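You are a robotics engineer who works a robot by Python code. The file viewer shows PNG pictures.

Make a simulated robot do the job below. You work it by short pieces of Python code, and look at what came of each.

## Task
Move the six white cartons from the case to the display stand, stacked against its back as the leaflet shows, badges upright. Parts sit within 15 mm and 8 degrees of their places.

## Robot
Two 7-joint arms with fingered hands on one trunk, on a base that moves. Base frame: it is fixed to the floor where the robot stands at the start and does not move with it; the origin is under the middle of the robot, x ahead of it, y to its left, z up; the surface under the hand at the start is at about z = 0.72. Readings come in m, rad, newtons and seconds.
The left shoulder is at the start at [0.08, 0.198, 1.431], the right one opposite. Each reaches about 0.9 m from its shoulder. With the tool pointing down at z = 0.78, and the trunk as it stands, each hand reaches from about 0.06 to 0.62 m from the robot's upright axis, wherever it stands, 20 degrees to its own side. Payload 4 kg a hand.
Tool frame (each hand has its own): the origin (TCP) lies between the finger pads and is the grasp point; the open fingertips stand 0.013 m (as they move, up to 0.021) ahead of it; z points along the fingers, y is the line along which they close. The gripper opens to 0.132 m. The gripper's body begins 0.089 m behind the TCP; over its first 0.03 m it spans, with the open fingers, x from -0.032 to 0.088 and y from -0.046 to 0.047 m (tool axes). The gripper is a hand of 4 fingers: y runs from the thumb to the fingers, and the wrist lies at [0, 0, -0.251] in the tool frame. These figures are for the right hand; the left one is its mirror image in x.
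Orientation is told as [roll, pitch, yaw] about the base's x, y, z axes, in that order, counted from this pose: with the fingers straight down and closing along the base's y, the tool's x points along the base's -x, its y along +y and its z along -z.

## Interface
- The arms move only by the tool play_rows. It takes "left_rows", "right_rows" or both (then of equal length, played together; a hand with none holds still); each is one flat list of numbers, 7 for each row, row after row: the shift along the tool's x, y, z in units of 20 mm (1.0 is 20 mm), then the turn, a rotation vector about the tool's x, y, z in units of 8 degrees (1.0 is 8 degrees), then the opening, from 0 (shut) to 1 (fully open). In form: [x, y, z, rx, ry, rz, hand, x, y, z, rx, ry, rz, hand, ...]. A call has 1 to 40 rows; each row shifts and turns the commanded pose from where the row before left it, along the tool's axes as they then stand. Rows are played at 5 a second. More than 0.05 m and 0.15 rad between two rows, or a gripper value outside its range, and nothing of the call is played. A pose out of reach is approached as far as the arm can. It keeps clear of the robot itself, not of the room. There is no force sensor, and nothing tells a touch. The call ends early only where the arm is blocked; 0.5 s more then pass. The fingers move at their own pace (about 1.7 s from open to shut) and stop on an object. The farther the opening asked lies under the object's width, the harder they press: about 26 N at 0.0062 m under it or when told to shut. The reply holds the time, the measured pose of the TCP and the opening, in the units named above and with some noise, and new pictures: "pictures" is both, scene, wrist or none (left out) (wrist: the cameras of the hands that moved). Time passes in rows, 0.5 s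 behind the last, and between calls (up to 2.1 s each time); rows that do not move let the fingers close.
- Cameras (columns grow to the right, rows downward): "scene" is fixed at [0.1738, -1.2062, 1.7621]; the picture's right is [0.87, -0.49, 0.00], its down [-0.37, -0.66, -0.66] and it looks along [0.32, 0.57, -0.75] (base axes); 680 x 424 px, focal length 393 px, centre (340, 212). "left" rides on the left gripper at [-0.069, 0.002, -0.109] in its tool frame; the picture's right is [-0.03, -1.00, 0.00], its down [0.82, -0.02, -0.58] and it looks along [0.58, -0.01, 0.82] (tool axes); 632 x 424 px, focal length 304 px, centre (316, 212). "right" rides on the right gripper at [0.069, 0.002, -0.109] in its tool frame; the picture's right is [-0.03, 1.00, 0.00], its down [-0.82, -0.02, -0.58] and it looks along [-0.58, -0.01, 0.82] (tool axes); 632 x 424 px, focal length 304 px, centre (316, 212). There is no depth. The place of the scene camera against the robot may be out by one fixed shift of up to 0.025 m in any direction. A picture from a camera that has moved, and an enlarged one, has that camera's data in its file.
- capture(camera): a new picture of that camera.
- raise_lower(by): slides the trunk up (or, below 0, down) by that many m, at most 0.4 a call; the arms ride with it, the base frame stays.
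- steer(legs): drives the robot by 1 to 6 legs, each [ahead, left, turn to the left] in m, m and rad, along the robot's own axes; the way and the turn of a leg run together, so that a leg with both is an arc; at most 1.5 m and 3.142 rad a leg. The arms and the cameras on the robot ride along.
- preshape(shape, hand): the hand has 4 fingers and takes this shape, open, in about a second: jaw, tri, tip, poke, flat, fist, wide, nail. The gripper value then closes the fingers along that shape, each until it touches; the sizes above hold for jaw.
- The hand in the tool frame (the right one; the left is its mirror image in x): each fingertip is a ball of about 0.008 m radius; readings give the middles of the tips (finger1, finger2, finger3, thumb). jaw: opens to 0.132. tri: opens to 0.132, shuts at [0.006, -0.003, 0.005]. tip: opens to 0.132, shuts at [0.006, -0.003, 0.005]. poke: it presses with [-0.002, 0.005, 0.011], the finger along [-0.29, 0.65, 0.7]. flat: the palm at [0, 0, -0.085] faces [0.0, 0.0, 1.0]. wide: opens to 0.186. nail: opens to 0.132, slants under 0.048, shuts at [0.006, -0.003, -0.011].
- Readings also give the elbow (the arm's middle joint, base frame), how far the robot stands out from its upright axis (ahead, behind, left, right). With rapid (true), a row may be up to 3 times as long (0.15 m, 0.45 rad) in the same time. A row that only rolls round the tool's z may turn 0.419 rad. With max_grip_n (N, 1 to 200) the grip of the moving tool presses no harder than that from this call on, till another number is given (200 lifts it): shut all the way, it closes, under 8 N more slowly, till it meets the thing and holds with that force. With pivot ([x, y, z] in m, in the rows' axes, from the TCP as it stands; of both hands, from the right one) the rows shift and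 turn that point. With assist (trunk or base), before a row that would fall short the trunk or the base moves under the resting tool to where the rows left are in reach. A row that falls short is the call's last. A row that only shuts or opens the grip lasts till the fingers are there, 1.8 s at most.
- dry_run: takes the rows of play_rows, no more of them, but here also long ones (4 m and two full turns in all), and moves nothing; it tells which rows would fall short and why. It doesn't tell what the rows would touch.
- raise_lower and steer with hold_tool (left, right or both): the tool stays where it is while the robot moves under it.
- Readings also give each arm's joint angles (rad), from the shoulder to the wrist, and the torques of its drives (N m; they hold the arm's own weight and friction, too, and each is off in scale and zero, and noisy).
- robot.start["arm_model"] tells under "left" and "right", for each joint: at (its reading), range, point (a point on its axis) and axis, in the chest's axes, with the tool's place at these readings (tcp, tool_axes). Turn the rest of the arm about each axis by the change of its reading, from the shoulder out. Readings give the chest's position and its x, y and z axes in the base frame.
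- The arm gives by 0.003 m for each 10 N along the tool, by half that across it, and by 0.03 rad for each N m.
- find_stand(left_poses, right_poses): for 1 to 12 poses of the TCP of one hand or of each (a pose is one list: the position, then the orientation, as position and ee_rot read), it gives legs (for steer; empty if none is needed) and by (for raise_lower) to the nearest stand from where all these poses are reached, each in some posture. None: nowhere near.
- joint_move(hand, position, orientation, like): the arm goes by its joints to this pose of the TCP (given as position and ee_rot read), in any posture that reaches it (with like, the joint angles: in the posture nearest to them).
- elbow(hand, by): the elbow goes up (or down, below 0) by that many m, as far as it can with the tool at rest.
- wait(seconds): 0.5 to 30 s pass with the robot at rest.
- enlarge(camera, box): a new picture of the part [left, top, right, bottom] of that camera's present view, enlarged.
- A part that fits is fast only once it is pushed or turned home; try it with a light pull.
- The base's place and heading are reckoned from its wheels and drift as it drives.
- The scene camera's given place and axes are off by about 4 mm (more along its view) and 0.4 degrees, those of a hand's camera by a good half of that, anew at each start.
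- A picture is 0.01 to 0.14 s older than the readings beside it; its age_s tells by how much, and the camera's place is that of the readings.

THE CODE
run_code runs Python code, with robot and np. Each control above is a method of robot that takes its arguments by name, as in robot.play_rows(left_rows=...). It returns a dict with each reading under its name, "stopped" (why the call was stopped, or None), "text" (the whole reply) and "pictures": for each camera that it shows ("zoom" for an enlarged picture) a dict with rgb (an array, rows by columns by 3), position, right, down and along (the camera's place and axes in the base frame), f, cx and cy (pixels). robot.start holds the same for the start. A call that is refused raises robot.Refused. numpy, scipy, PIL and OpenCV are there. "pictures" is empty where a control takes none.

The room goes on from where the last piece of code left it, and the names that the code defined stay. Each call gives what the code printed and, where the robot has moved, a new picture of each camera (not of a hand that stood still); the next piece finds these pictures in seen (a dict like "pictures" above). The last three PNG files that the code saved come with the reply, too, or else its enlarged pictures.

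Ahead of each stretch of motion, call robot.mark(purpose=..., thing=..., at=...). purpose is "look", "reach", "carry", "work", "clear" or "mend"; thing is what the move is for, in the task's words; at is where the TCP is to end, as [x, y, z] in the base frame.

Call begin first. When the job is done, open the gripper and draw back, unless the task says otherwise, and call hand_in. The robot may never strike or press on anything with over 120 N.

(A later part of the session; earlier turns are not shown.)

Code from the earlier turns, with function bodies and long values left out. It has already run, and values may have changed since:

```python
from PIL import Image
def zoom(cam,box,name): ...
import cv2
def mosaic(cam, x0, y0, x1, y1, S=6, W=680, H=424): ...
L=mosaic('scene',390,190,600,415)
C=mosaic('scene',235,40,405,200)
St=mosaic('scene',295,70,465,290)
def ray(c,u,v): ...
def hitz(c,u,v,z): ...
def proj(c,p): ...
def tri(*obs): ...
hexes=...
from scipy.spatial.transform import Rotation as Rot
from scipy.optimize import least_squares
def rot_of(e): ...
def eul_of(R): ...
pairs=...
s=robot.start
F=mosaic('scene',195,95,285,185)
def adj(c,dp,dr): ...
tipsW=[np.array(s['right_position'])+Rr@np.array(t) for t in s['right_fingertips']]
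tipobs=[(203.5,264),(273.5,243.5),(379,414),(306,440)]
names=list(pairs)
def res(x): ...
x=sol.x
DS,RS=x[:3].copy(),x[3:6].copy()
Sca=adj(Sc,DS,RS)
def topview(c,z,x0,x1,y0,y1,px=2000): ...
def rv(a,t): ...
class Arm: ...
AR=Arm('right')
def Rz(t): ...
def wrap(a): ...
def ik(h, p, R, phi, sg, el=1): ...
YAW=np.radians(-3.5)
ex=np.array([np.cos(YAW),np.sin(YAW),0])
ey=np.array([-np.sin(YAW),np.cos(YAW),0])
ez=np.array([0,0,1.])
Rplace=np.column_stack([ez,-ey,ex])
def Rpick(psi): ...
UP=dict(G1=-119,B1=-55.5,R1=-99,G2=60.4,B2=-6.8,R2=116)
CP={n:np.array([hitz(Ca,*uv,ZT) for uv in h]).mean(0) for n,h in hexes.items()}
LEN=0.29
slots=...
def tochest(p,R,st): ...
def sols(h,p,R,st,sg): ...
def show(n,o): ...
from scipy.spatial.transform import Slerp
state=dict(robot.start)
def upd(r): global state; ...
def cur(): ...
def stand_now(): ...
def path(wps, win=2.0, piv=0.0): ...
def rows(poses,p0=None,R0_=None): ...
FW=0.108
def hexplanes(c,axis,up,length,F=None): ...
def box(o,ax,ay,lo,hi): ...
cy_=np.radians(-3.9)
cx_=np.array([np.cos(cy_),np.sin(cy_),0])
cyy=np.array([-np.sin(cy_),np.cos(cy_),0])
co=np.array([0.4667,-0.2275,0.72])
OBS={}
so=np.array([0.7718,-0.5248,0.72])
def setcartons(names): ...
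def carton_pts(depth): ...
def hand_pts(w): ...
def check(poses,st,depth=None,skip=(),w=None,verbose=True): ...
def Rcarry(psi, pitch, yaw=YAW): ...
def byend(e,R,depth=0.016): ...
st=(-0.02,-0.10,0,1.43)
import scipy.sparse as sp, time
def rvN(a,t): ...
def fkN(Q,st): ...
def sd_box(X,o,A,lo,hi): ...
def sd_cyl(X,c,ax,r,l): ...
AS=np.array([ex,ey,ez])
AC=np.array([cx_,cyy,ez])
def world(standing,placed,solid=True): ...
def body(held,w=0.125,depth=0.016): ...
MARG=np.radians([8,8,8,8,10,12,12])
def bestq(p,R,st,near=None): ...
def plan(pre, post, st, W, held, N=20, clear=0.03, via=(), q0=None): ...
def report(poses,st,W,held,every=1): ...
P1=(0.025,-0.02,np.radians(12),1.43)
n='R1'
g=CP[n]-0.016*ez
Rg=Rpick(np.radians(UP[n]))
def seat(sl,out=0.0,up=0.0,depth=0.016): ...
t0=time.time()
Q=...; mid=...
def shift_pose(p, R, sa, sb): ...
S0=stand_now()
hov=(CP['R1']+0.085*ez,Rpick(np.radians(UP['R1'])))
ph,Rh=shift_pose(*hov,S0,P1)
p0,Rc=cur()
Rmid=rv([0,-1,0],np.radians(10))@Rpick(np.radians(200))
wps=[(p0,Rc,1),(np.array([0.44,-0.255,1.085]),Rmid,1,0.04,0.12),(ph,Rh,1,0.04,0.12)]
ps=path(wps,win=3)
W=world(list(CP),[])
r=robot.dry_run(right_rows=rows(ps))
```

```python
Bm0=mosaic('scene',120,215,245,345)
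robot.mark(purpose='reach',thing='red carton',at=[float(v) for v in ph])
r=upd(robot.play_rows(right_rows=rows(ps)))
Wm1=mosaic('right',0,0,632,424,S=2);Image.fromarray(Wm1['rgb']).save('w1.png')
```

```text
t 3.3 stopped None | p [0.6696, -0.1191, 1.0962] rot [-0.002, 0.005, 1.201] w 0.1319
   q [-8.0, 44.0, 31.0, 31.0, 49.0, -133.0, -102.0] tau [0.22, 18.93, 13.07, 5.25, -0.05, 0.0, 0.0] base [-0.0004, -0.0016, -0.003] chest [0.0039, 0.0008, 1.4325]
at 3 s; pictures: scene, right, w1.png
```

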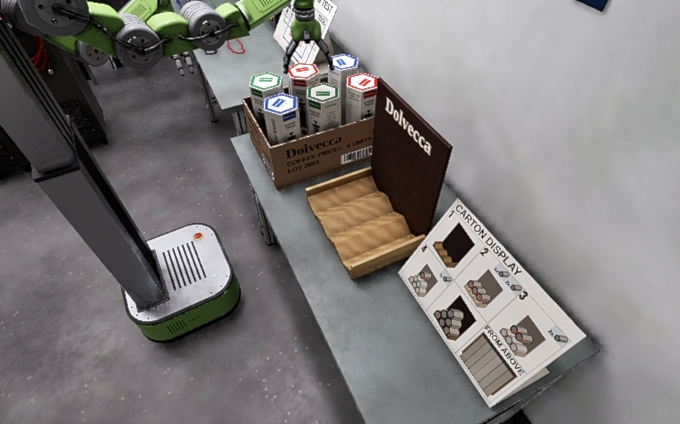

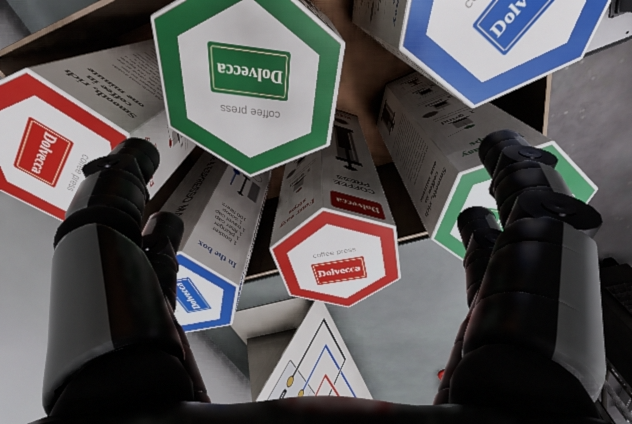

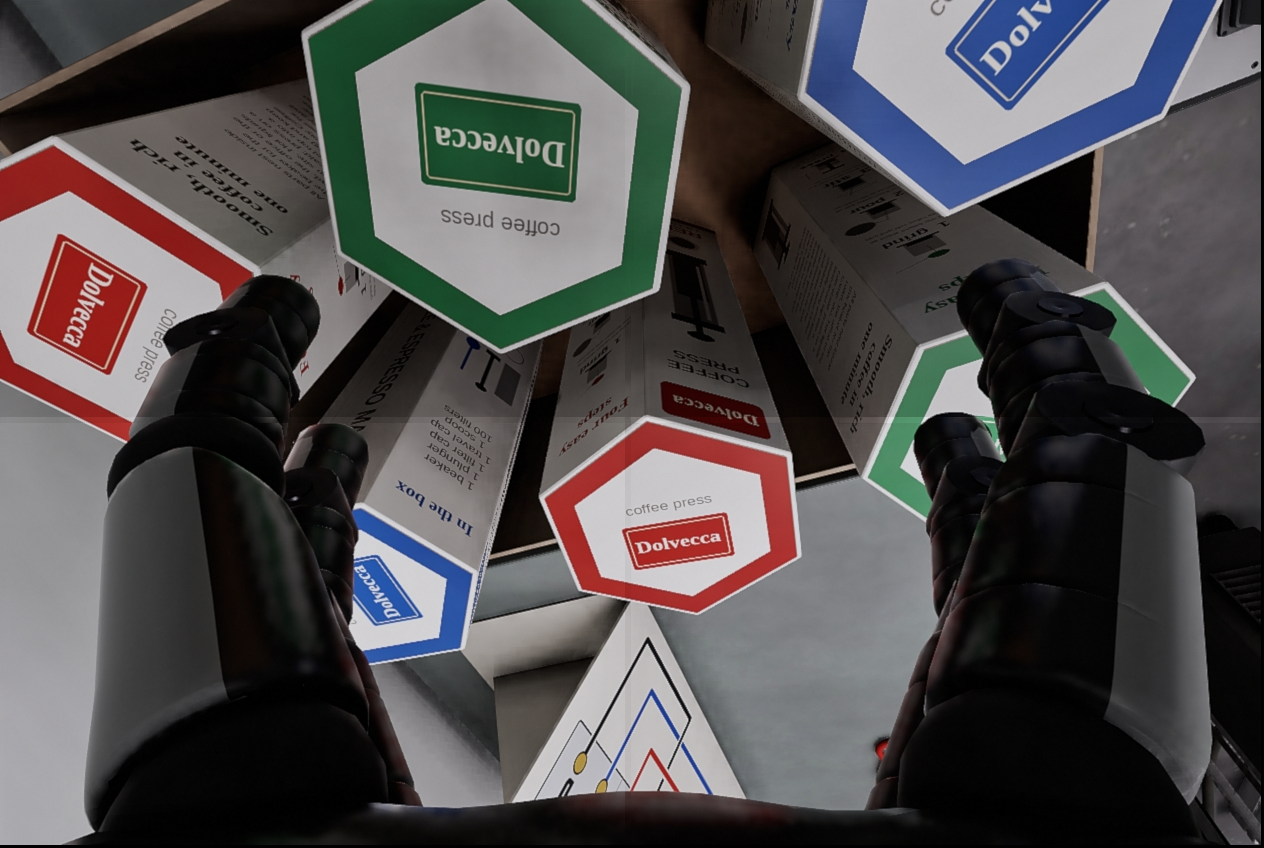

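```python
from scipy.ndimage import map_coordinates
pose1=cur()
def wadj(c,Rt,dp,dr): return adj(c,Rt@dp,Rt@dr)
wobs=dict(G2=[(302,35),(334,257),(502,353),(657,292),(690,87)],R1=[(645,415),(792,453),(801,556),(697,614),(581,592),(540,497)],
B1=[(798,99),(946,216),(1165,119)],R2=[(55,136)],G1=[(1105,281),(1195,378),(919,345),(862,479)],B2=[(358,503),(477,571),(463,650)])
hexes['R2']=[(769,195),(760,309),(669,274),(678,221)]
cn=list(CP)
def verts(c,psi,z,Rr_): a=psi+np.radians(np.arange(0,360,60));return np.column_stack([c[0]+Rr_*np.cos(a),c[1]+Rr_*np.sin(a),np.full(6,z)])
Rt0=rot_of(s['right_ee_rot'])
def near(U,o): d=U-o;return d[np.linalg.norm(d,axis=1).argmin()]
def res2(x):
    ds,rs,dr,rr=x[:3],x[3:6],x[6:9],x[9:12];z,Ro=x[12:14];H=x[14:32].reshape(6,3);P=x[32:].reshape(-1,3)
    r=[ds/0.015,rs/0.005,dr/0.0015,rr/0.003]
    for n,p in zip(names,P):
        (c1,u1,v1),(c2,u2,v2)=pairs[n]
        r.append((proj(adj(c1,ds,rs),p)-[u1,v1])/1.5);r.append((proj(wadj(c2,Rt0,dr,rr),p)-[u2,v2])/1.5)
    for p,o in zip(tipsW,tipobs): r.append((proj(adj(F,ds,rs),p)-o)/4)
    D=dict(zip(names,P));zt=(D['FLb'][2]+D['FRb'][2]+D['cb'][2])/3
    r.append(np.array([D['FLb'][2]-zt,D['FRb'][2]-zt,D['cb'][2]-zt,D['railF'][2]-D['railB'][2],D['g1f'][2]-D['g1b'][2],D['rf'][2]-D['rb'][2]])/0.001)
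    r.append((D['cb']-D['ct'])[:2]/0.001);r.append((D['FLb']-D['railF'])[:2]/0.001);r.append([(zt-0.72)/0.005])
    c1=adj(C,ds,rs);c2=wadj(Wm1,pose1[1],dr,rr)
    for n,h in zip(cn,H):
        V=verts(h,h[2],z,Ro)
        for o in hexes[n]: r.append(near(proj(c1,V),o)/1.2)
        for o in wobs[n]: r.append(near(proj(c2,V),o)/2)
    return np.concatenate(r)
x0=np.concatenate([x[:6],np.zeros(6),[1.013,0.0625],np.ravel([[CP[n][0],CP[n][1],np.radians(UP[n])] for n in cn]),x[12:]])
sol=least_squares(res2,x0,x_scale=0.01);x2=sol.x
print(x2[:14],sol.cost,len(sol.fun));print('F',x2[13]*np.sqrt(3))
for n,h in zip(cn,x2[14:32].reshape(6,3)): print(n,h[:2],np.degrees(h[2]))
for n,p in zip(names,x2[32:].reshape(-1,3)):print(n,p)
print(np.abs(sol.fun).max())
c2=wadj(Wm1,pose1[1],x2[6:9],x2[9:12]);z=x2[12];cG=x2[14:32].reshape(6,3)[cn.index('G2')]
for uv in [(355,71),(374,235),(500,314),(621,264),(637,110),(309,39),(340,254),(502,348),(653,288),(682,89)]: print(np.linalg.norm(hitz(c2,*uv,z)[:2]-cG[:2]))
```

```text
[ 0.0044  0.0025 -0.013  -0.0039  0.004   0.0015 -0.0005 -0.0011 -0.0002  0.0006  0.0031 -0.0025  1.0143  0.0613] 37.66095788330173 183
F 0.10624477187870528
G1 [0.5567 0.0017] -119.21264238118958
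B1 [ 0.548  -0.1497] -55.210600979562926
R1 [0.6996 0.0001] -99.12184762122095
G2 [ 0.6979 -0.1581] 60.678986349104655
B2 [ 0.8561 -0.0158] -6.635945945109671
R2 [ 0.847  -0.1671] 116.01002538591689
FLb [ 0.53   -0.3362  0.7215]
railF [ 0.5301 -0.336   0.7956]
railB [ 0.7787 -0.3501  0.7956]
g1f [ 0.5265 -0.4011  0.7337]
g1b [ 0.7745 -0.416   0.7336]
rf [ 0.524  -0.4548  0.7624]
rb [ 0.773  -0.4693  0.7627]
cb [ 0.464  -0.2289  0.7229]
ct [ 0.4641 -0.2294  0.9223]
FRb [ 0.5099 -0.6852  0.7229]
2.2893120364243678
0.04625748280817536
0.04587512119434074
0.04502816313836555
0.04531147496260485
0.0454721104440425
0.05913588105674885
0.059887611071450804
0.0582213936485035
0.05884953881548081
0.05916159763671041
at 3 s; pictures: none, as the robot has not moved
```

```python
DS,RS,DW,RW=x2[:3].copy(),x2[3:6].copy(),x2[6:9].copy(),x2[9:12].copy()
ZT=float(x2[12]);FW=0.1062;LEN=0.288
for n,h in zip(cn,x2[14:32].reshape(6,3)): CP[n]=np.array([h[0],h[1],ZT]);UP[n]=float(np.degrees(h[2]))
Ca=adj(C,DS,RS);Sta=adj(St,DS,RS)
G=np.array([hitz(Sta,*uv,0.7337) for uv in [(117,862),(197,999),(284,1153),(499,725),(592,848),(695,985)]]);print(G)
print('yaw',[np.degrees(np.arctan2(*(G[i+3]-G[i])[[1,0]])) for i in range(3)],np.degrees(np.arctan2(*(G[0]-G[2])[[1,0]]))-90,np.degrees(np.arctan2(*(G[3]-G[5])[[1,0]]))-90)
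print('pitch',np.linalg.norm(G[0]-G[2])/2,np.linalg.norm(G[3]-G[5])/2)
def go_base(target):
    b=stand_now();th=target[2]-b[2];d=Rz(b[2]).T[:2,:2]@np.array([target[0]-b[0],target[1]-b[1]])
    if abs(th)>1e-4: d=np.linalg.solve(np.array([[np.sin(th),np.cos(th)-1],[1-np.cos(th),np.sin(th)]])/th,d)
    return upd(robot.steer(legs=[[float(d[0]),float(d[1]),float(th)]]))
robot.mark(purpose='reach',thing='red carton',at=[0.70,0.0,1.096])
r=go_base(P1)
Wm2=mosaic('right',0,0,632,424,S=2);Image.fromarray(Wm2['rgb']).save('w1.png')
```

```text
[[ 0.5267 -0.4008  0.7337]
 [ 0.5203 -0.509   0.7337]
 [ 0.5126 -0.6182  0.7337]
 [ 0.7741 -0.4163  0.7337]
 [ 0.7674 -0.524   0.7337]
 [ 0.7604 -0.633   0.7337]]
yaw [np.float64(-3.587113725775048), np.float64(-3.4773183786416437), np.float64(-3.3979054312640766)] -3.7161521233774124 -3.630493635881919
pitch 0.1089578755318739 0.10854770522696042
t 4.7 stopped None | p [0.7031, 0.0097, 1.0983] rot [-0.002, 0.002, 1.416] w 0.1319
   q [-8.0, 44.0, 31.0, 31.0, 49.0, -133.0, -102.0] tau [0.3, 18.81, 13.14, 5.13, -0.17, 0.04, -0.01] base [0.0249, -0.0161, 0.215] chest [0.0262, -0.0173, 1.4331]
at 5 s; pictures: scene, right, left, w1.png
```

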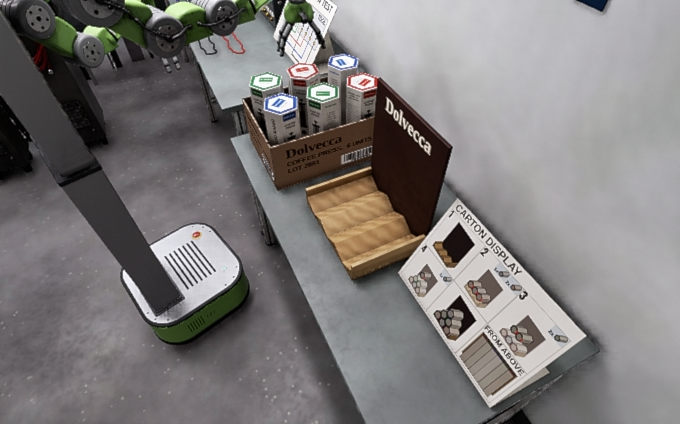

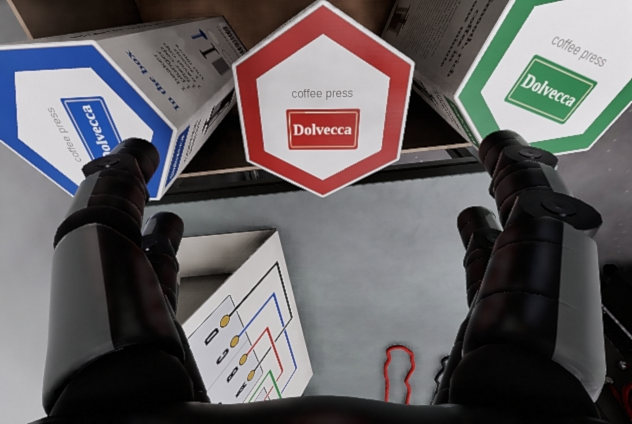

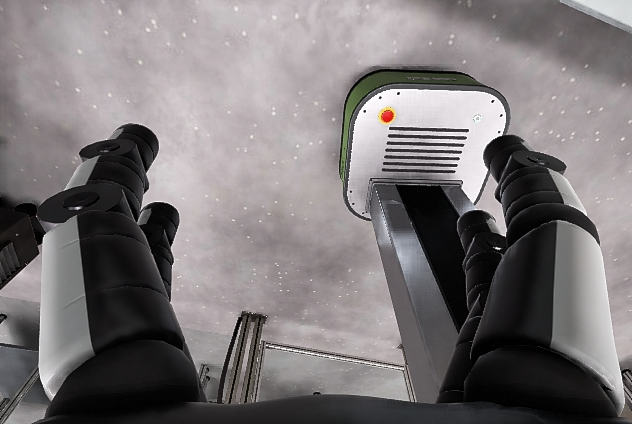

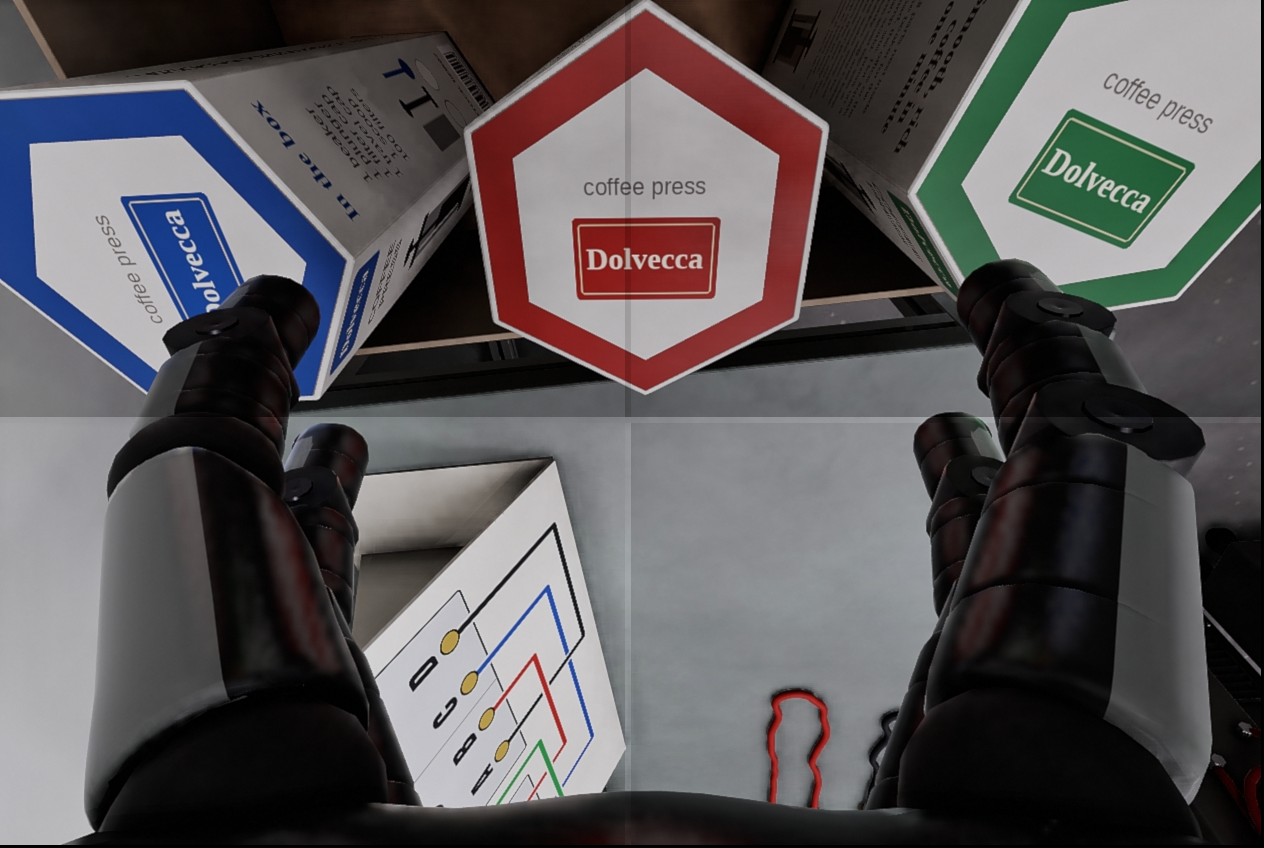

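```python
def sense(n=8):
    P=[];Rs=[];ims=[];cp=[];cr=[];B=[]
    for i in range(n):
        r=robot.capture(camera='right');c=r['pictures']['right']
        ims.append(c['rgb'].astype(float));cp.append(c['position']);cr.append(np.column_stack([c['right'],c['down'],c['along']]))
        if 'right_position' in r: P.append(r['right_position']);Rs.append(rot_of(r['right_ee_rot']))
    return r,P,Rs,cp,cr
r,P,Rs,cp,cr=sense(4);print(r.keys());print(r['text'][:300]);print(np.array(P),np.array(cp));print(cur()[0])
RI,RC=0.0455,0.0590
def chroma(rgb):
    a=rgb.astype(float);return (a.max(2)-a.min(2))/(a.max(2)+15)
def ringpts(n=9):
    V=np.array([[np.cos(a),np.sin(a)] for a in np.radians(np.arange(0,361,60))])
    P=[];N=[]
    for i in range(6):
        for t in np.linspace(0.12,0.88,n): P.append(V[i]+(V[i+1]-V[i])*t);m=(V[i]+V[i+1]);N.append(m/np.linalg.norm(m))
    return np.array(P),np.array(N)
RP,RN=ringpts()
def edges(cam,S,c,R,span,rings=(0,1)):
    # face frame: R[:,0] up, R[:,1] side, R[:,2] into the carton
    out=[];ts=np.linspace(-span,span,61)
    for k in rings:
        rad,sg=((RI,1),(RC,-1))[k]
        for j,(p,n) in enumerate(zip(RP,RN)):
            X=c+(p*rad+ts[:,None]*n)@R[:,:2].T;uv=proj(cam,X)
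            if uv.min()<2 or uv[:,0].max()>S.shape[1]-4 or uv[:,1].max()>S.shape[0]-4: continue
            v=map_coordinates(S,[uv[:,1]-.5,uv[:,0]-.5],order=1);gd=np.convolve(np.gradient(v)*sg,[1,2,3,2,1],'same');i=gd[3:-3].argmax()+3
            lo,hi=max(i-9,0),min(i+10,61)
            if (v[hi-1]-v[lo])*sg<0.15: continue
            w=np.maximum(gd[lo:hi]-0.3*gd[i],0);out.append((k,j,(uv[lo:hi]*w[:,None]).sum(0)/w.sum()))
    return out
def face_res(cam,E,c,R,radii):
    k=np.array([e[0] for e in E]);j=np.array([e[1] for e in E]);uv=np.array([e[2] for e in E])
    d=cam['along']+np.outer((uv[:,0]-cam['cx'])/cam['f'],cam['right'])+np.outer((uv[:,1]-cam['cy'])/cam['f'],cam['down'])
    t=((c-cam['position'])@R[:,2])/(d@R[:,2]);X=(cam['position']+d*t[:,None]-c)@R[:,:2]
    return ((X*RN[j]).sum(1)-np.array(radii)[k]*np.sqrt(3)/2)
def fit_face(cam,c,R,free=(0,1,5),rings=(0,1),spans=(0.008,0.004,0.003),radii_free=False):
    S=cv2.GaussianBlur(chroma(cam['rgb']),(0,0),0.8);free=list(free);radii=np.array([RI,RC])
    for span in spans:
        E=edges(cam,S,c,R,span,rings)
        def un(x):
            d=np.zeros(6);d[free]=x[:len(free)];return c+R@d[:3],R@Rot.from_rotvec(d[3:]).as_matrix(),radii+(x[len(free):] if radii_free else 0)
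        so_=least_squares(lambda x:face_res(cam,E,*un(x))*1000,np.zeros(len(free)+2*radii_free),loss='cauchy',f_scale=0.3,x_scale=0.01)
        c,R,radii=un(so_.x)
    return c,R,len(E),float(np.median(np.abs(so_.fun))),radii
def hd(R): return np.degrees(np.arctan2(R[1,0],R[0,0]))
cw1=wadj(Wm1,pose1[1],DW,RW);cw2=wadj(Wm2,cur()[1],DW,RW)
for nm,cam,ns in (('scene',Ca,cn),('w1',cw1,cn),('w2',cw2,['R1','B2','G1'])):
    for n in ns:
        c,R,k,e,rad=fit_face(cam,CP[n],Rpick(np.radians(UP[n])),radii_free=True);print(nm,n,c-CP[n],round(hd(R)-UP[n],2),k,round(e,2),rad)
```

```text
dict_keys(['stopped', 'text', 'taken', 'pictures'])
taken
[] [[ 0.6906 -0.0603  1.2079]
 [ 0.6906 -0.0603  1.2079]
 [ 0.6906 -0.0603  1.2079]
 [ 0.6906 -0.0603  1.2079]]
[0.7031 0.0097 1.0983]
scene G1 [0.0001 0.0016 0.    ] -0.11 108 0.12 [0.0464 0.0583]
scene B1 [0.    0.002 0.   ] -0.3 108 0.12 [0.0462 0.0587]
scene R1 [0.0002 0.0012 0.    ] -0.43 108 0.13 [0.0463 0.0585]
scene G2 [0.0001 0.0012 0.    ] -0.09 108 0.15 [0.0465 0.0584]
scene B2 [0.0005 0.0009 0.    ] -0.65 108 0.13 [0.0463 0.0585]
scene R2 [0.001  0.0011 0.    ] 0.58 108 0.11 [0.0462 0.0584]
w1 G1 [-0.0004  0.0011  0.    ] -0.12 49 0.03 [0.0463 0.0591]
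w1 B1 [-0.0003 -0.      0.    ] -0.17 50 0.02 [0.0461 0.0592]
w1 R1 [0.     0.0008 0.    ] -0.52 108 0.12 [0.0462 0.059 ]
w1 G2 [-0.     -0.0003  0.    ] -0.02 94 0.04 [0.0461 0.0588]
w1 B2 [0.0004 0.0005 0.    ] -0.79 54 0.07 [0.0462 0.0588]
w1 R2 [ 0.0004 -0.0001  0.    ] 0.51 43 0.04 [0.0459 0.0586]
w2 R1 [-0.0006  0.0012  0.    ] -0.44 108 0.05 [0.046  0.0591]
w2 B2 [-0.0001  0.0012  0.    ] -0.64 74 0.07 [0.0461 0.0589]
w2 G1 [-0.0008  0.0012  0.    ] -0.13 51 0.04 [0.0461 0.0589]
at 5 s; pictures: none, as the robot has not moved
```

```python
RI,RC=0.0461,0.0589
for n in cn:
    c,R,k,e,rad=fit_face(cw1,CP[n],Rpick(np.radians(UP[n])));CP[n]=c;UP[n]=hd(R)
YAW=np.radians(-3.57)
ex=np.array([np.cos(YAW),np.sin(YAW),0]);ey=np.array([-np.sin(YAW),np.cos(YAW),0]);Rplace=np.column_stack([ez,-ey,ex]);AS=np.array([ex,ey,ez])
PITCH=0.1087;so=np.array([0.7673,-0.5243,0.7215]);back_c=np.array([so[0],so[1],0.7337+FW/np.sqrt(3)])
co=np.array([0.464,-0.229,0.7215])
dzr=(FW/np.sqrt(3))*2-PITCH/2*np.tan(np.radians(30));print(dzr)
slots=dict(L=back_c+ey*PITCH,M=back_c,R=back_c-ey*PITCH,GL=back_c+ey*PITCH/2+ez*dzr,GR=back_c-ey*PITCH/2+ez*dzr,T=back_c+ez*2*dzr)
def seat(sl,out=0.0,up=0.0,depth=0.016): return slots[sl]-ex*(LEN-depth+out)+ez*up
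def wcam(S=1):
    c=mosaic('right',0,0,632,424,S=S) if S>1 else robot.capture(camera='right')['pictures']['right']
    return wadj(c,cur()[1],DW,RW)
c,Rg,k,e,_=fit_face(cw2,CP['R1'],Rpick(np.radians(UP['R1'])));g=c-0.016*ez;print(g,hd(Rg))
p0,Rc=cur();go=0.119/0.132
ps=path([(p0,Rc,1),(g+0.05*ez,Rg,go,0.025,0.1),(g,Rg,go,0.018,0.1)],win=2)
robot.mark(purpose='reach',thing='red carton',at=[float(v) for v in g])
r=upd(robot.play_rows(right_rows=rows(ps)+[0,0,0,0,0,0,0]))
print(r['right_fingertips'])
cw=wcam(2);Image.fromarray(cw['rgb']).save('w1.png')
def inhand(cw,guess=None):
    p,R=cur();c0,R0_=guess if guess else (np.array([0,0,-0.016]),np.eye(3))
    c,Rf,k,e,_=fit_face(cw,p+R@c0,R@R0_,free=range(6),spans=(0.006,0.003,0.002))
    ct,Rt=R.T@(c-p),R.T@Rf;print('in hand',ct,np.degrees(Rot.from_matrix(Rt).as_rotvec()).round(2),k,round(e,3));return ct,Rt
H=inhand(cw)
Image.fromarray(mosaic('scene',260,10,360,110)['rgb']).save('s1.png')
```

```text
0.09125021004542036
[0.699  0.0013 0.9983] -99.55327506643575
t 8.4 stopped None | p [0.7002, 0.0006, 0.9987] rot [-0.001, 0.001, 1.407] w 0.0968
   q [-7.0, 43.0, 19.0, 33.0, 39.0, -117.0, -112.0] tau [-0.46, 16.45, 10.34, 4.43, 0.0, -0.03, -0.04] base [0.0251, -0.0161, 0.215] chest [0.0298, -0.0163, 1.4327]
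[[0.0183, 0.0572, 0.0061], [-0.0184, 0.0564, 0.0044], [-0.0186, -0.056, 0.0049], [0.0183, -0.0575, 0.0061]]
in hand [-0.0039  0.0011 -0.0136] [-0.06 -1.64 -0.04] 108 0.149
at 8 s; pictures: scene, right, w1.png, s1.png
```

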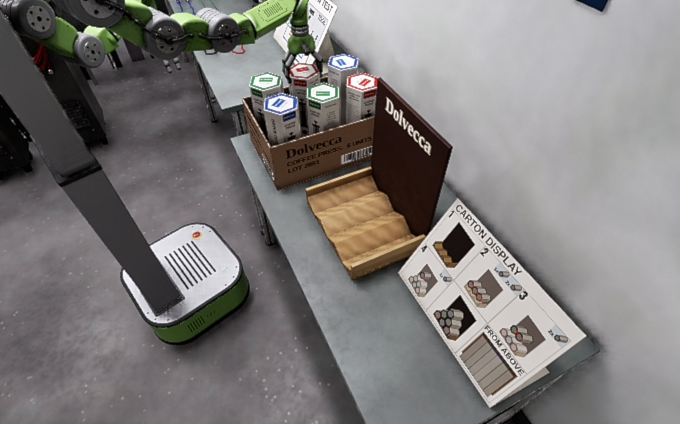

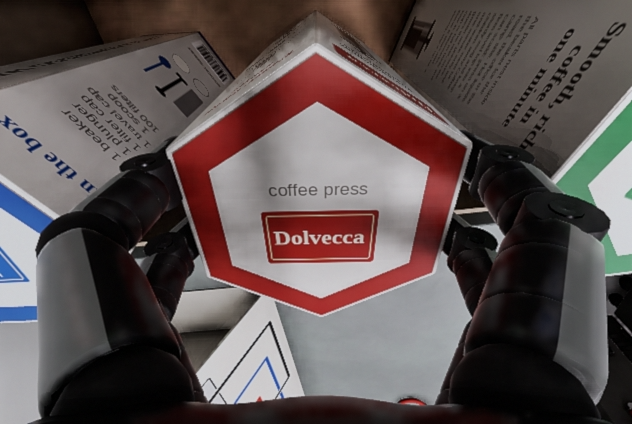

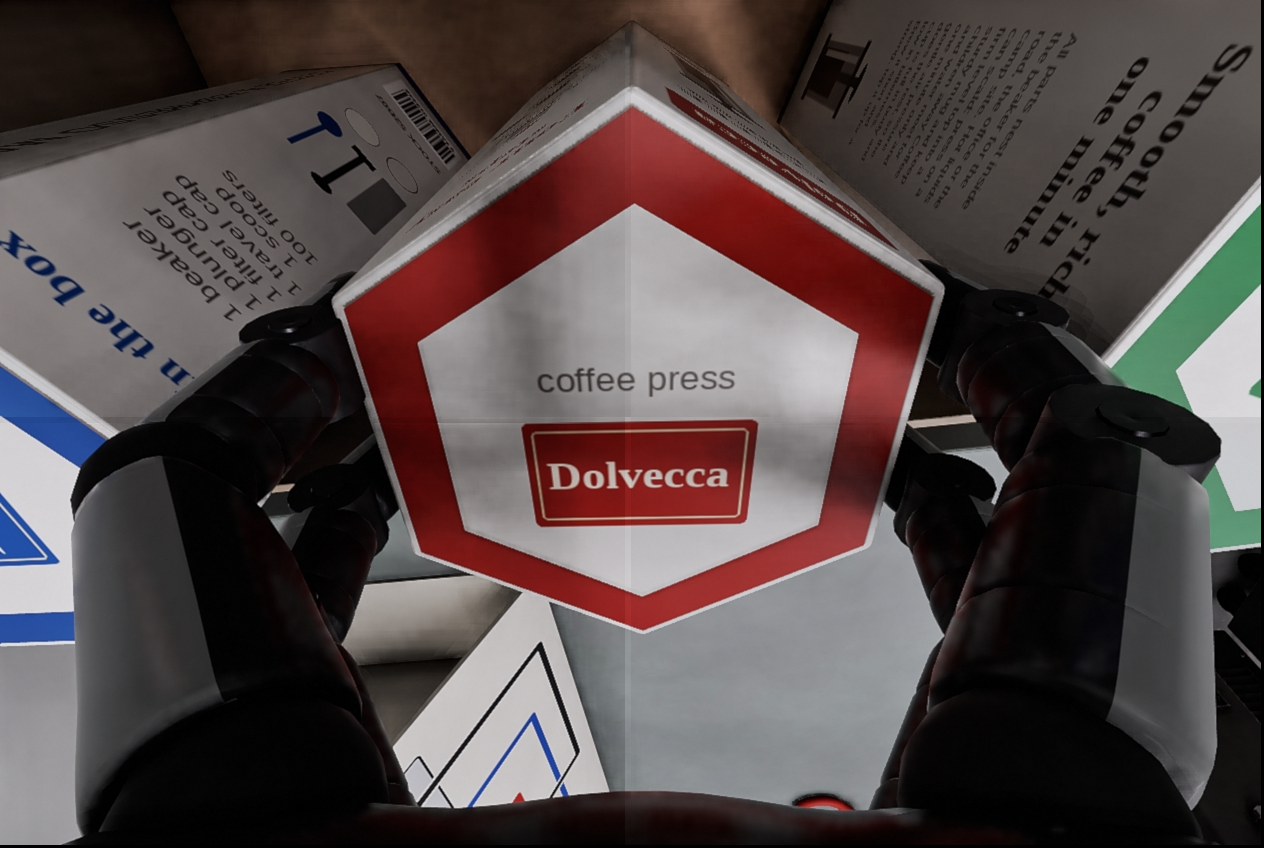

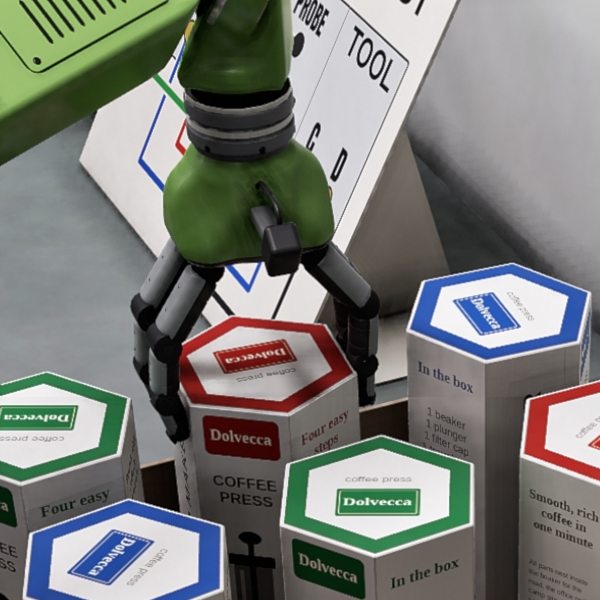

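```python
def scam(x0,y0,x1,y1,S=6): return adj(mosaic('scene',x0,y0,x1,y1,S=S),DS,RS)
cs=scam(245,45,385,125)
for n in cn:
    c,R,k,e,rad=fit_face(cs,CP[n],Rpick(np.radians(UP[n])));c0,R0_,*_=fit_face(Ca,CP[n],Rpick(np.radians(UP[n])));print(n,c-c0,round(hd(R)-hd(R0_),2),k,round(e,2))
p,R=cur()
for fr,rf in (((0,1,5),True),((0,1,2,5),False),((0,1,2,3,4,5),False)):
  for n in ['R1','G1','B2']:
    c,Rf,k,e,rad=fit_face(cw,CP[n],Rpick(np.radians(UP[n])),free=fr,radii_free=rf);print(n,fr,c-CP[n],R.T@(c-p),np.degrees(Rot.from_matrix(R.T@Rf).as_rotvec()).round(2),k,round(e,3),rad)
print(cw['position'],R.T@(cw['position']-p),R.T@cw['along'])
```

```text
G1 [-0.0003 -0.0008  0.    ] 0.0 108 0.49
B1 [ 0.0001 -0.0001  0.    ] 0.11 108 0.17
R1 [0.0006 0.0003 0.    ] 0.25 103 0.6
G2 [-0.0003 -0.0007  0.    ] -0.24 108 0.4
B2 [ 0.0001 -0.      0.    ] -0.01 108 0.21
R2 [ 0.0001 -0.      0.    ] -0.01 108 0.17
R1 (0, 1, 5) [-0.      0.0027  0.    ] [-0.0029  0.0011 -0.0156] [-0.06 -0.06 -0.04] 108 0.229 [0.0457 0.0588]
G1 (0, 1, 5) [-0.0017  0.0025  0.    ] [ 0.0193  0.1442 -0.0157] [-0.07 -0.05 20.  ] 15 0.016 [0.0461 0.0592]
Traceback (most recent call last):
  File "code19", line 9, in <module>
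    c,Rf,k,e,rad=fit_face(cw,CP[n],Rpick(np.radians(UP[n])),free=fr,radii_free=rf);print(n,fr,c-CP[n],R.T@(c-p),np.degrees(Rot.from_matrix(R.T@Rf).as_rotvec()).round(2),k,round(e,3),rad)
                 ~~~~~~~~^^^^^^^^^^^^^^^^^^^^^^^^^^^^^^^^^^^^^^^^^^^^^^^^^^^^^^^^^
  File "code17", line 44, in fit_face
    so_=least_squares(lambda x:face_res(cam,E,*un(x))*1000,np.zeros(len(free)+2*radii_free),loss='cauchy',f_scale=0.3,x_scale=0.01)
  File "code17", line 44, in <lambda>
    so_=least_squares(lambda x:face_res(cam,E,*un(x))*1000,np.zeros(len(free)+2*radii_free),loss='cauchy',f_scale=0.3,x_scale=0.01)
                               ~~~~~~~~^^^^^^^^^^^^^^
  File "code17", line 35, in face_res
    d=cam['along']+np.outer((uv[:,0]-cam['cx'])/cam['f'],cam['right'])+np.outer((uv[:,1]-cam['cy'])/cam['f'],cam['down'])
                             ~~^^^^^
IndexError: too many indices for array: array is 1-dimensional, but 2 were indexed
at 8 s; pictures: 122_zoom.png, 123_zoom.png, 124_zoom.png
```

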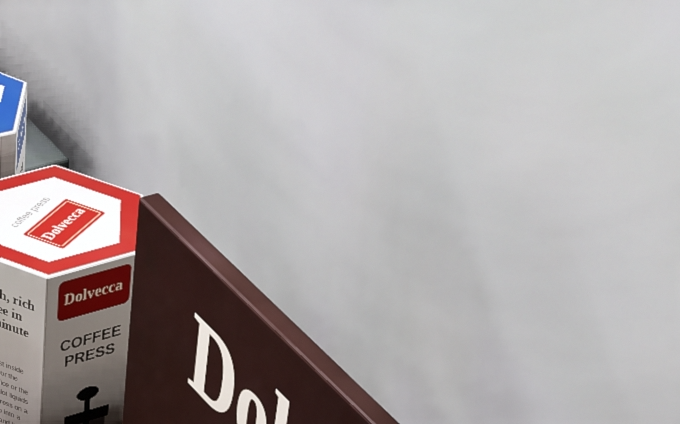

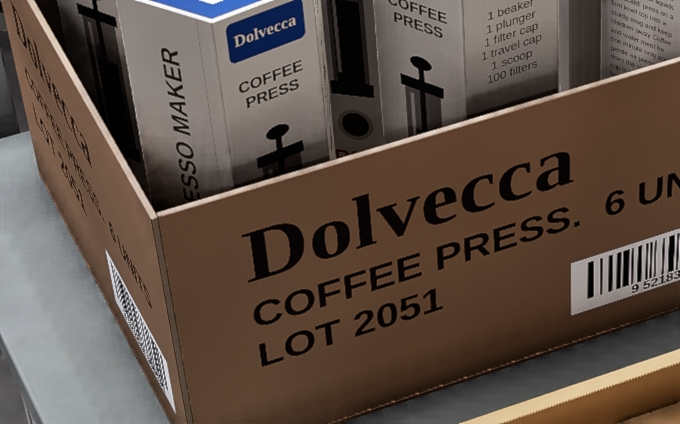

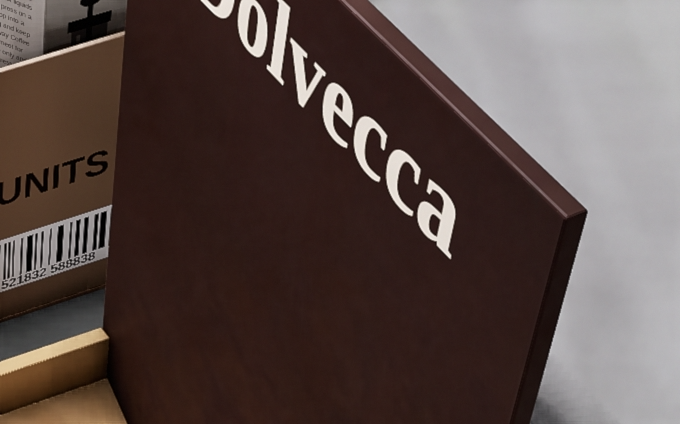

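```python
p,R=cur()
print(R.T@(cw['position']-p),R.T@cw['along'],R.T@cw['right'])
for cam,(pp,RR) in ((cw1,pose1),): print(RR.T@(cam['position']-pp),RR.T@cam['along'])
def drawhex(im,cam,c,R,rad,col,length=0):
    a=np.radians(np.arange(0,361,60));V=c+np.column_stack([np.cos(a),np.sin(a)])*rad@R[:,:2].T
    def ln(A,B): cv2.line(im,tuple(((proj(cam,A)-.5)*16).astype(int).tolist()),tuple(((proj(cam,B)-.5)*16).astype(int).tolist()),col,1,cv2.LINE_AA,4)
    for i in range(6):
        ln(V[i],V[i+1])
        if length: ln(V[i],V[i]+length*R[:,2]);ln(V[i]+length*R[:,2],V[i+1]+length*R[:,2])
im=cw['rgb'].copy()
c,Rf,k,e,rad=fit_face(cw,CP['R1'],Rpick(np.radians(UP['R1'])))
for rad in (RI,RC): drawhex(im,cw,c,Rf,rad,(0,255,0))
drawhex(im,cw,c,Rf,FW/np.sqrt(3),(0,255,255),LEN)
for t in state['right_fingertips']:
    X=p+R@np.array(t);uv=proj(cw,X);cv2.circle(im,tuple(int(v) for v in uv),int(cw['f']*0.008/((X-cw['position'])@cw['along'])),(255,255,0),1)
Image.fromarray(im).save('w1.png')
im=cs['rgb'].copy()
for n in cn:
    c,Rf,k,e,rad=fit_face(cs,CP[n],Rpick(np.radians(UP[n])))
    for rad in (RI,RC): drawhex(im,cs,c,Rf,rad,(0,0,0))
Image.fromarray(cv2.resize(im,None,fx=1.5,fy=1.5)).save('s1.png')
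```

```text
[ 0.0689  0.0014 -0.1117] [-0.5728 -0.0133  0.8197] [-0.0228  0.9997  0.0004]
[ 0.0698  0.0007 -0.1117] [-0.5753 -0.0124  0.8179]
at 8 s; pictures: w1.png, s1.png
```

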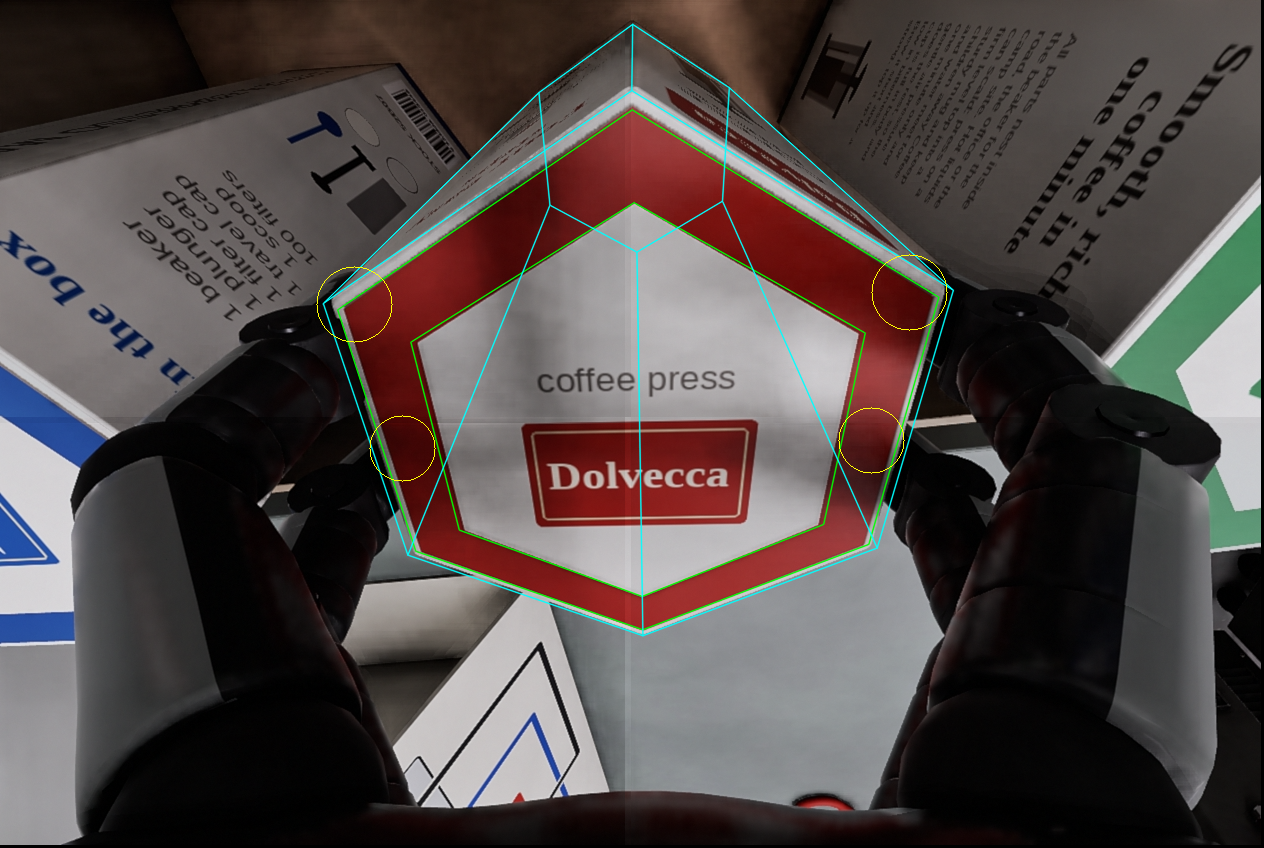

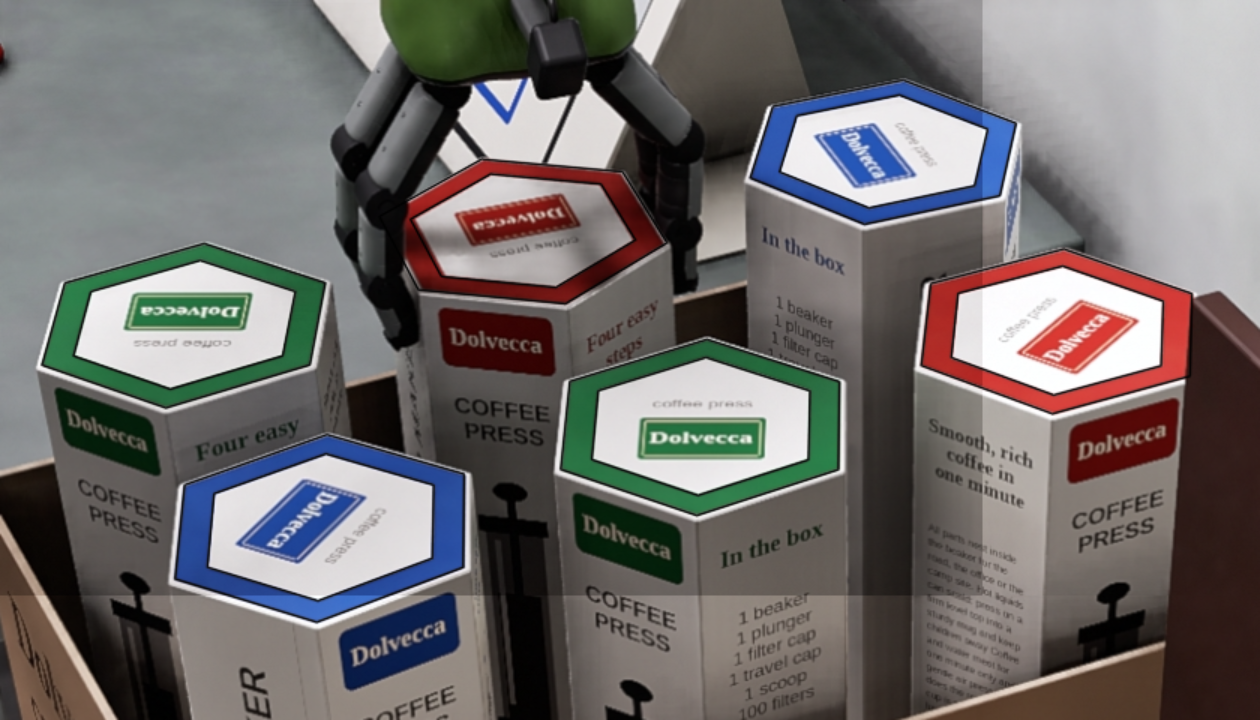

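```python
a=mosaic('scene',280,55,330,105)['rgb'];b=C['rgb'][(55-40)*6:(105-40)*6,(280-235)*6:(330-235)*6]
Image.fromarray(cv2.resize(np.hstack([b,a]),None,fx=2.5,fy=2.5,interpolation=cv2.INTER_CUBIC)).save('s1.png')
z=zoom('right',[140,0,340,170],'w1.png');z=zoom('right',[310,0,540,170],'w2.png')
print(state['text'])
```

```text
w1.png (424, 632, 3) {'position': array([ 0.6863, -0.0673,  1.1103]), 'right': array([-0.9821,  0.1879, -0.0007]), 'down': array([0.1534, 0.804 , 0.5745]), 'along': array([ 0.1085,  0.5643, -0.8185]), 'f': 757.2, 'cx': 505.6, 'cy': 528.8, 'age_s': 0.101}
w2.png (424, 632, 3) {'position': array([ 0.6863, -0.0673,  1.1103]), 'right': array([-0.9821,  0.1879, -0.0007]), 'down': array([0.1534, 0.804 , 0.5745]), 'along': array([ 0.1085,  0.5643, -0.8185]), 'f': 757.2, 'cx': 44.1, 'cy': 528.8, 'age_s': 0.101}
time: 8.4
left_position: [0.2891, 0.3758, 0.9861]
left_ee_rot: [-0.001, 0.0, 0.214]
left_gripper_width: 0.132
left_shape: jaw
left_fingertips: [[-0.0175, 0.0739, 0.0054], [0.018, 0.0743, 0.005], [0.0177, -0.0745, 0.0045], [-0.0183, -0.0737, 0.0045]]
left_joint angles: [0.469, -0.731, 1.157, 1.487, 2.183, 2.464, -2.997]
left_joint torques: [0.49, 3.25, 10.91, 5.93, 0.0, -0.19, 0.14]
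left_elbow: [0.0567, 0.1843, 1.1711]
right_position: [0.7002, 0.0006, 0.9987]
right_ee_rot: [-0.001, 0.001, 1.407]
right_gripper_width: 0.0968
right_shape: jaw
right_fingertips: [[0.0183, 0.0572, 0.0061], [-0.0184, 0.0564, 0.0044], [-0.0186, -0.056, 0.0049], [0.0183, -0.0575, 0.0061]]
right_joint angles: [-0.122, 0.742, 0.335, 0.583, 0.679, -2.035, -1.96]
right_joint torques: [-0.46, 16.45, 10.34, 4.43, 0.0, -0.03, -0.04]
right_elbow: [0.4096, -0.1053, 1.2594]
right joints allow a turn about the tool's z of: [5.061, -1.047]
trunk travel left (down, up): [-0.843, -0.003]
robot x, y, heading: [0.0251, -0.0161, 0.215]
stands out: [0.743, 0.275, 0.412, 0.275]
chest position: [0.0298, -0.0163, 1.4327]
chest axes: [[0.9771, 0.2129, -0.002], [-0.2129, 0.9771, -0.0004], [0.0019, 0.0008, 1.0]]
at 8 s; pictures: s1.png, w1.png, w2.png
```

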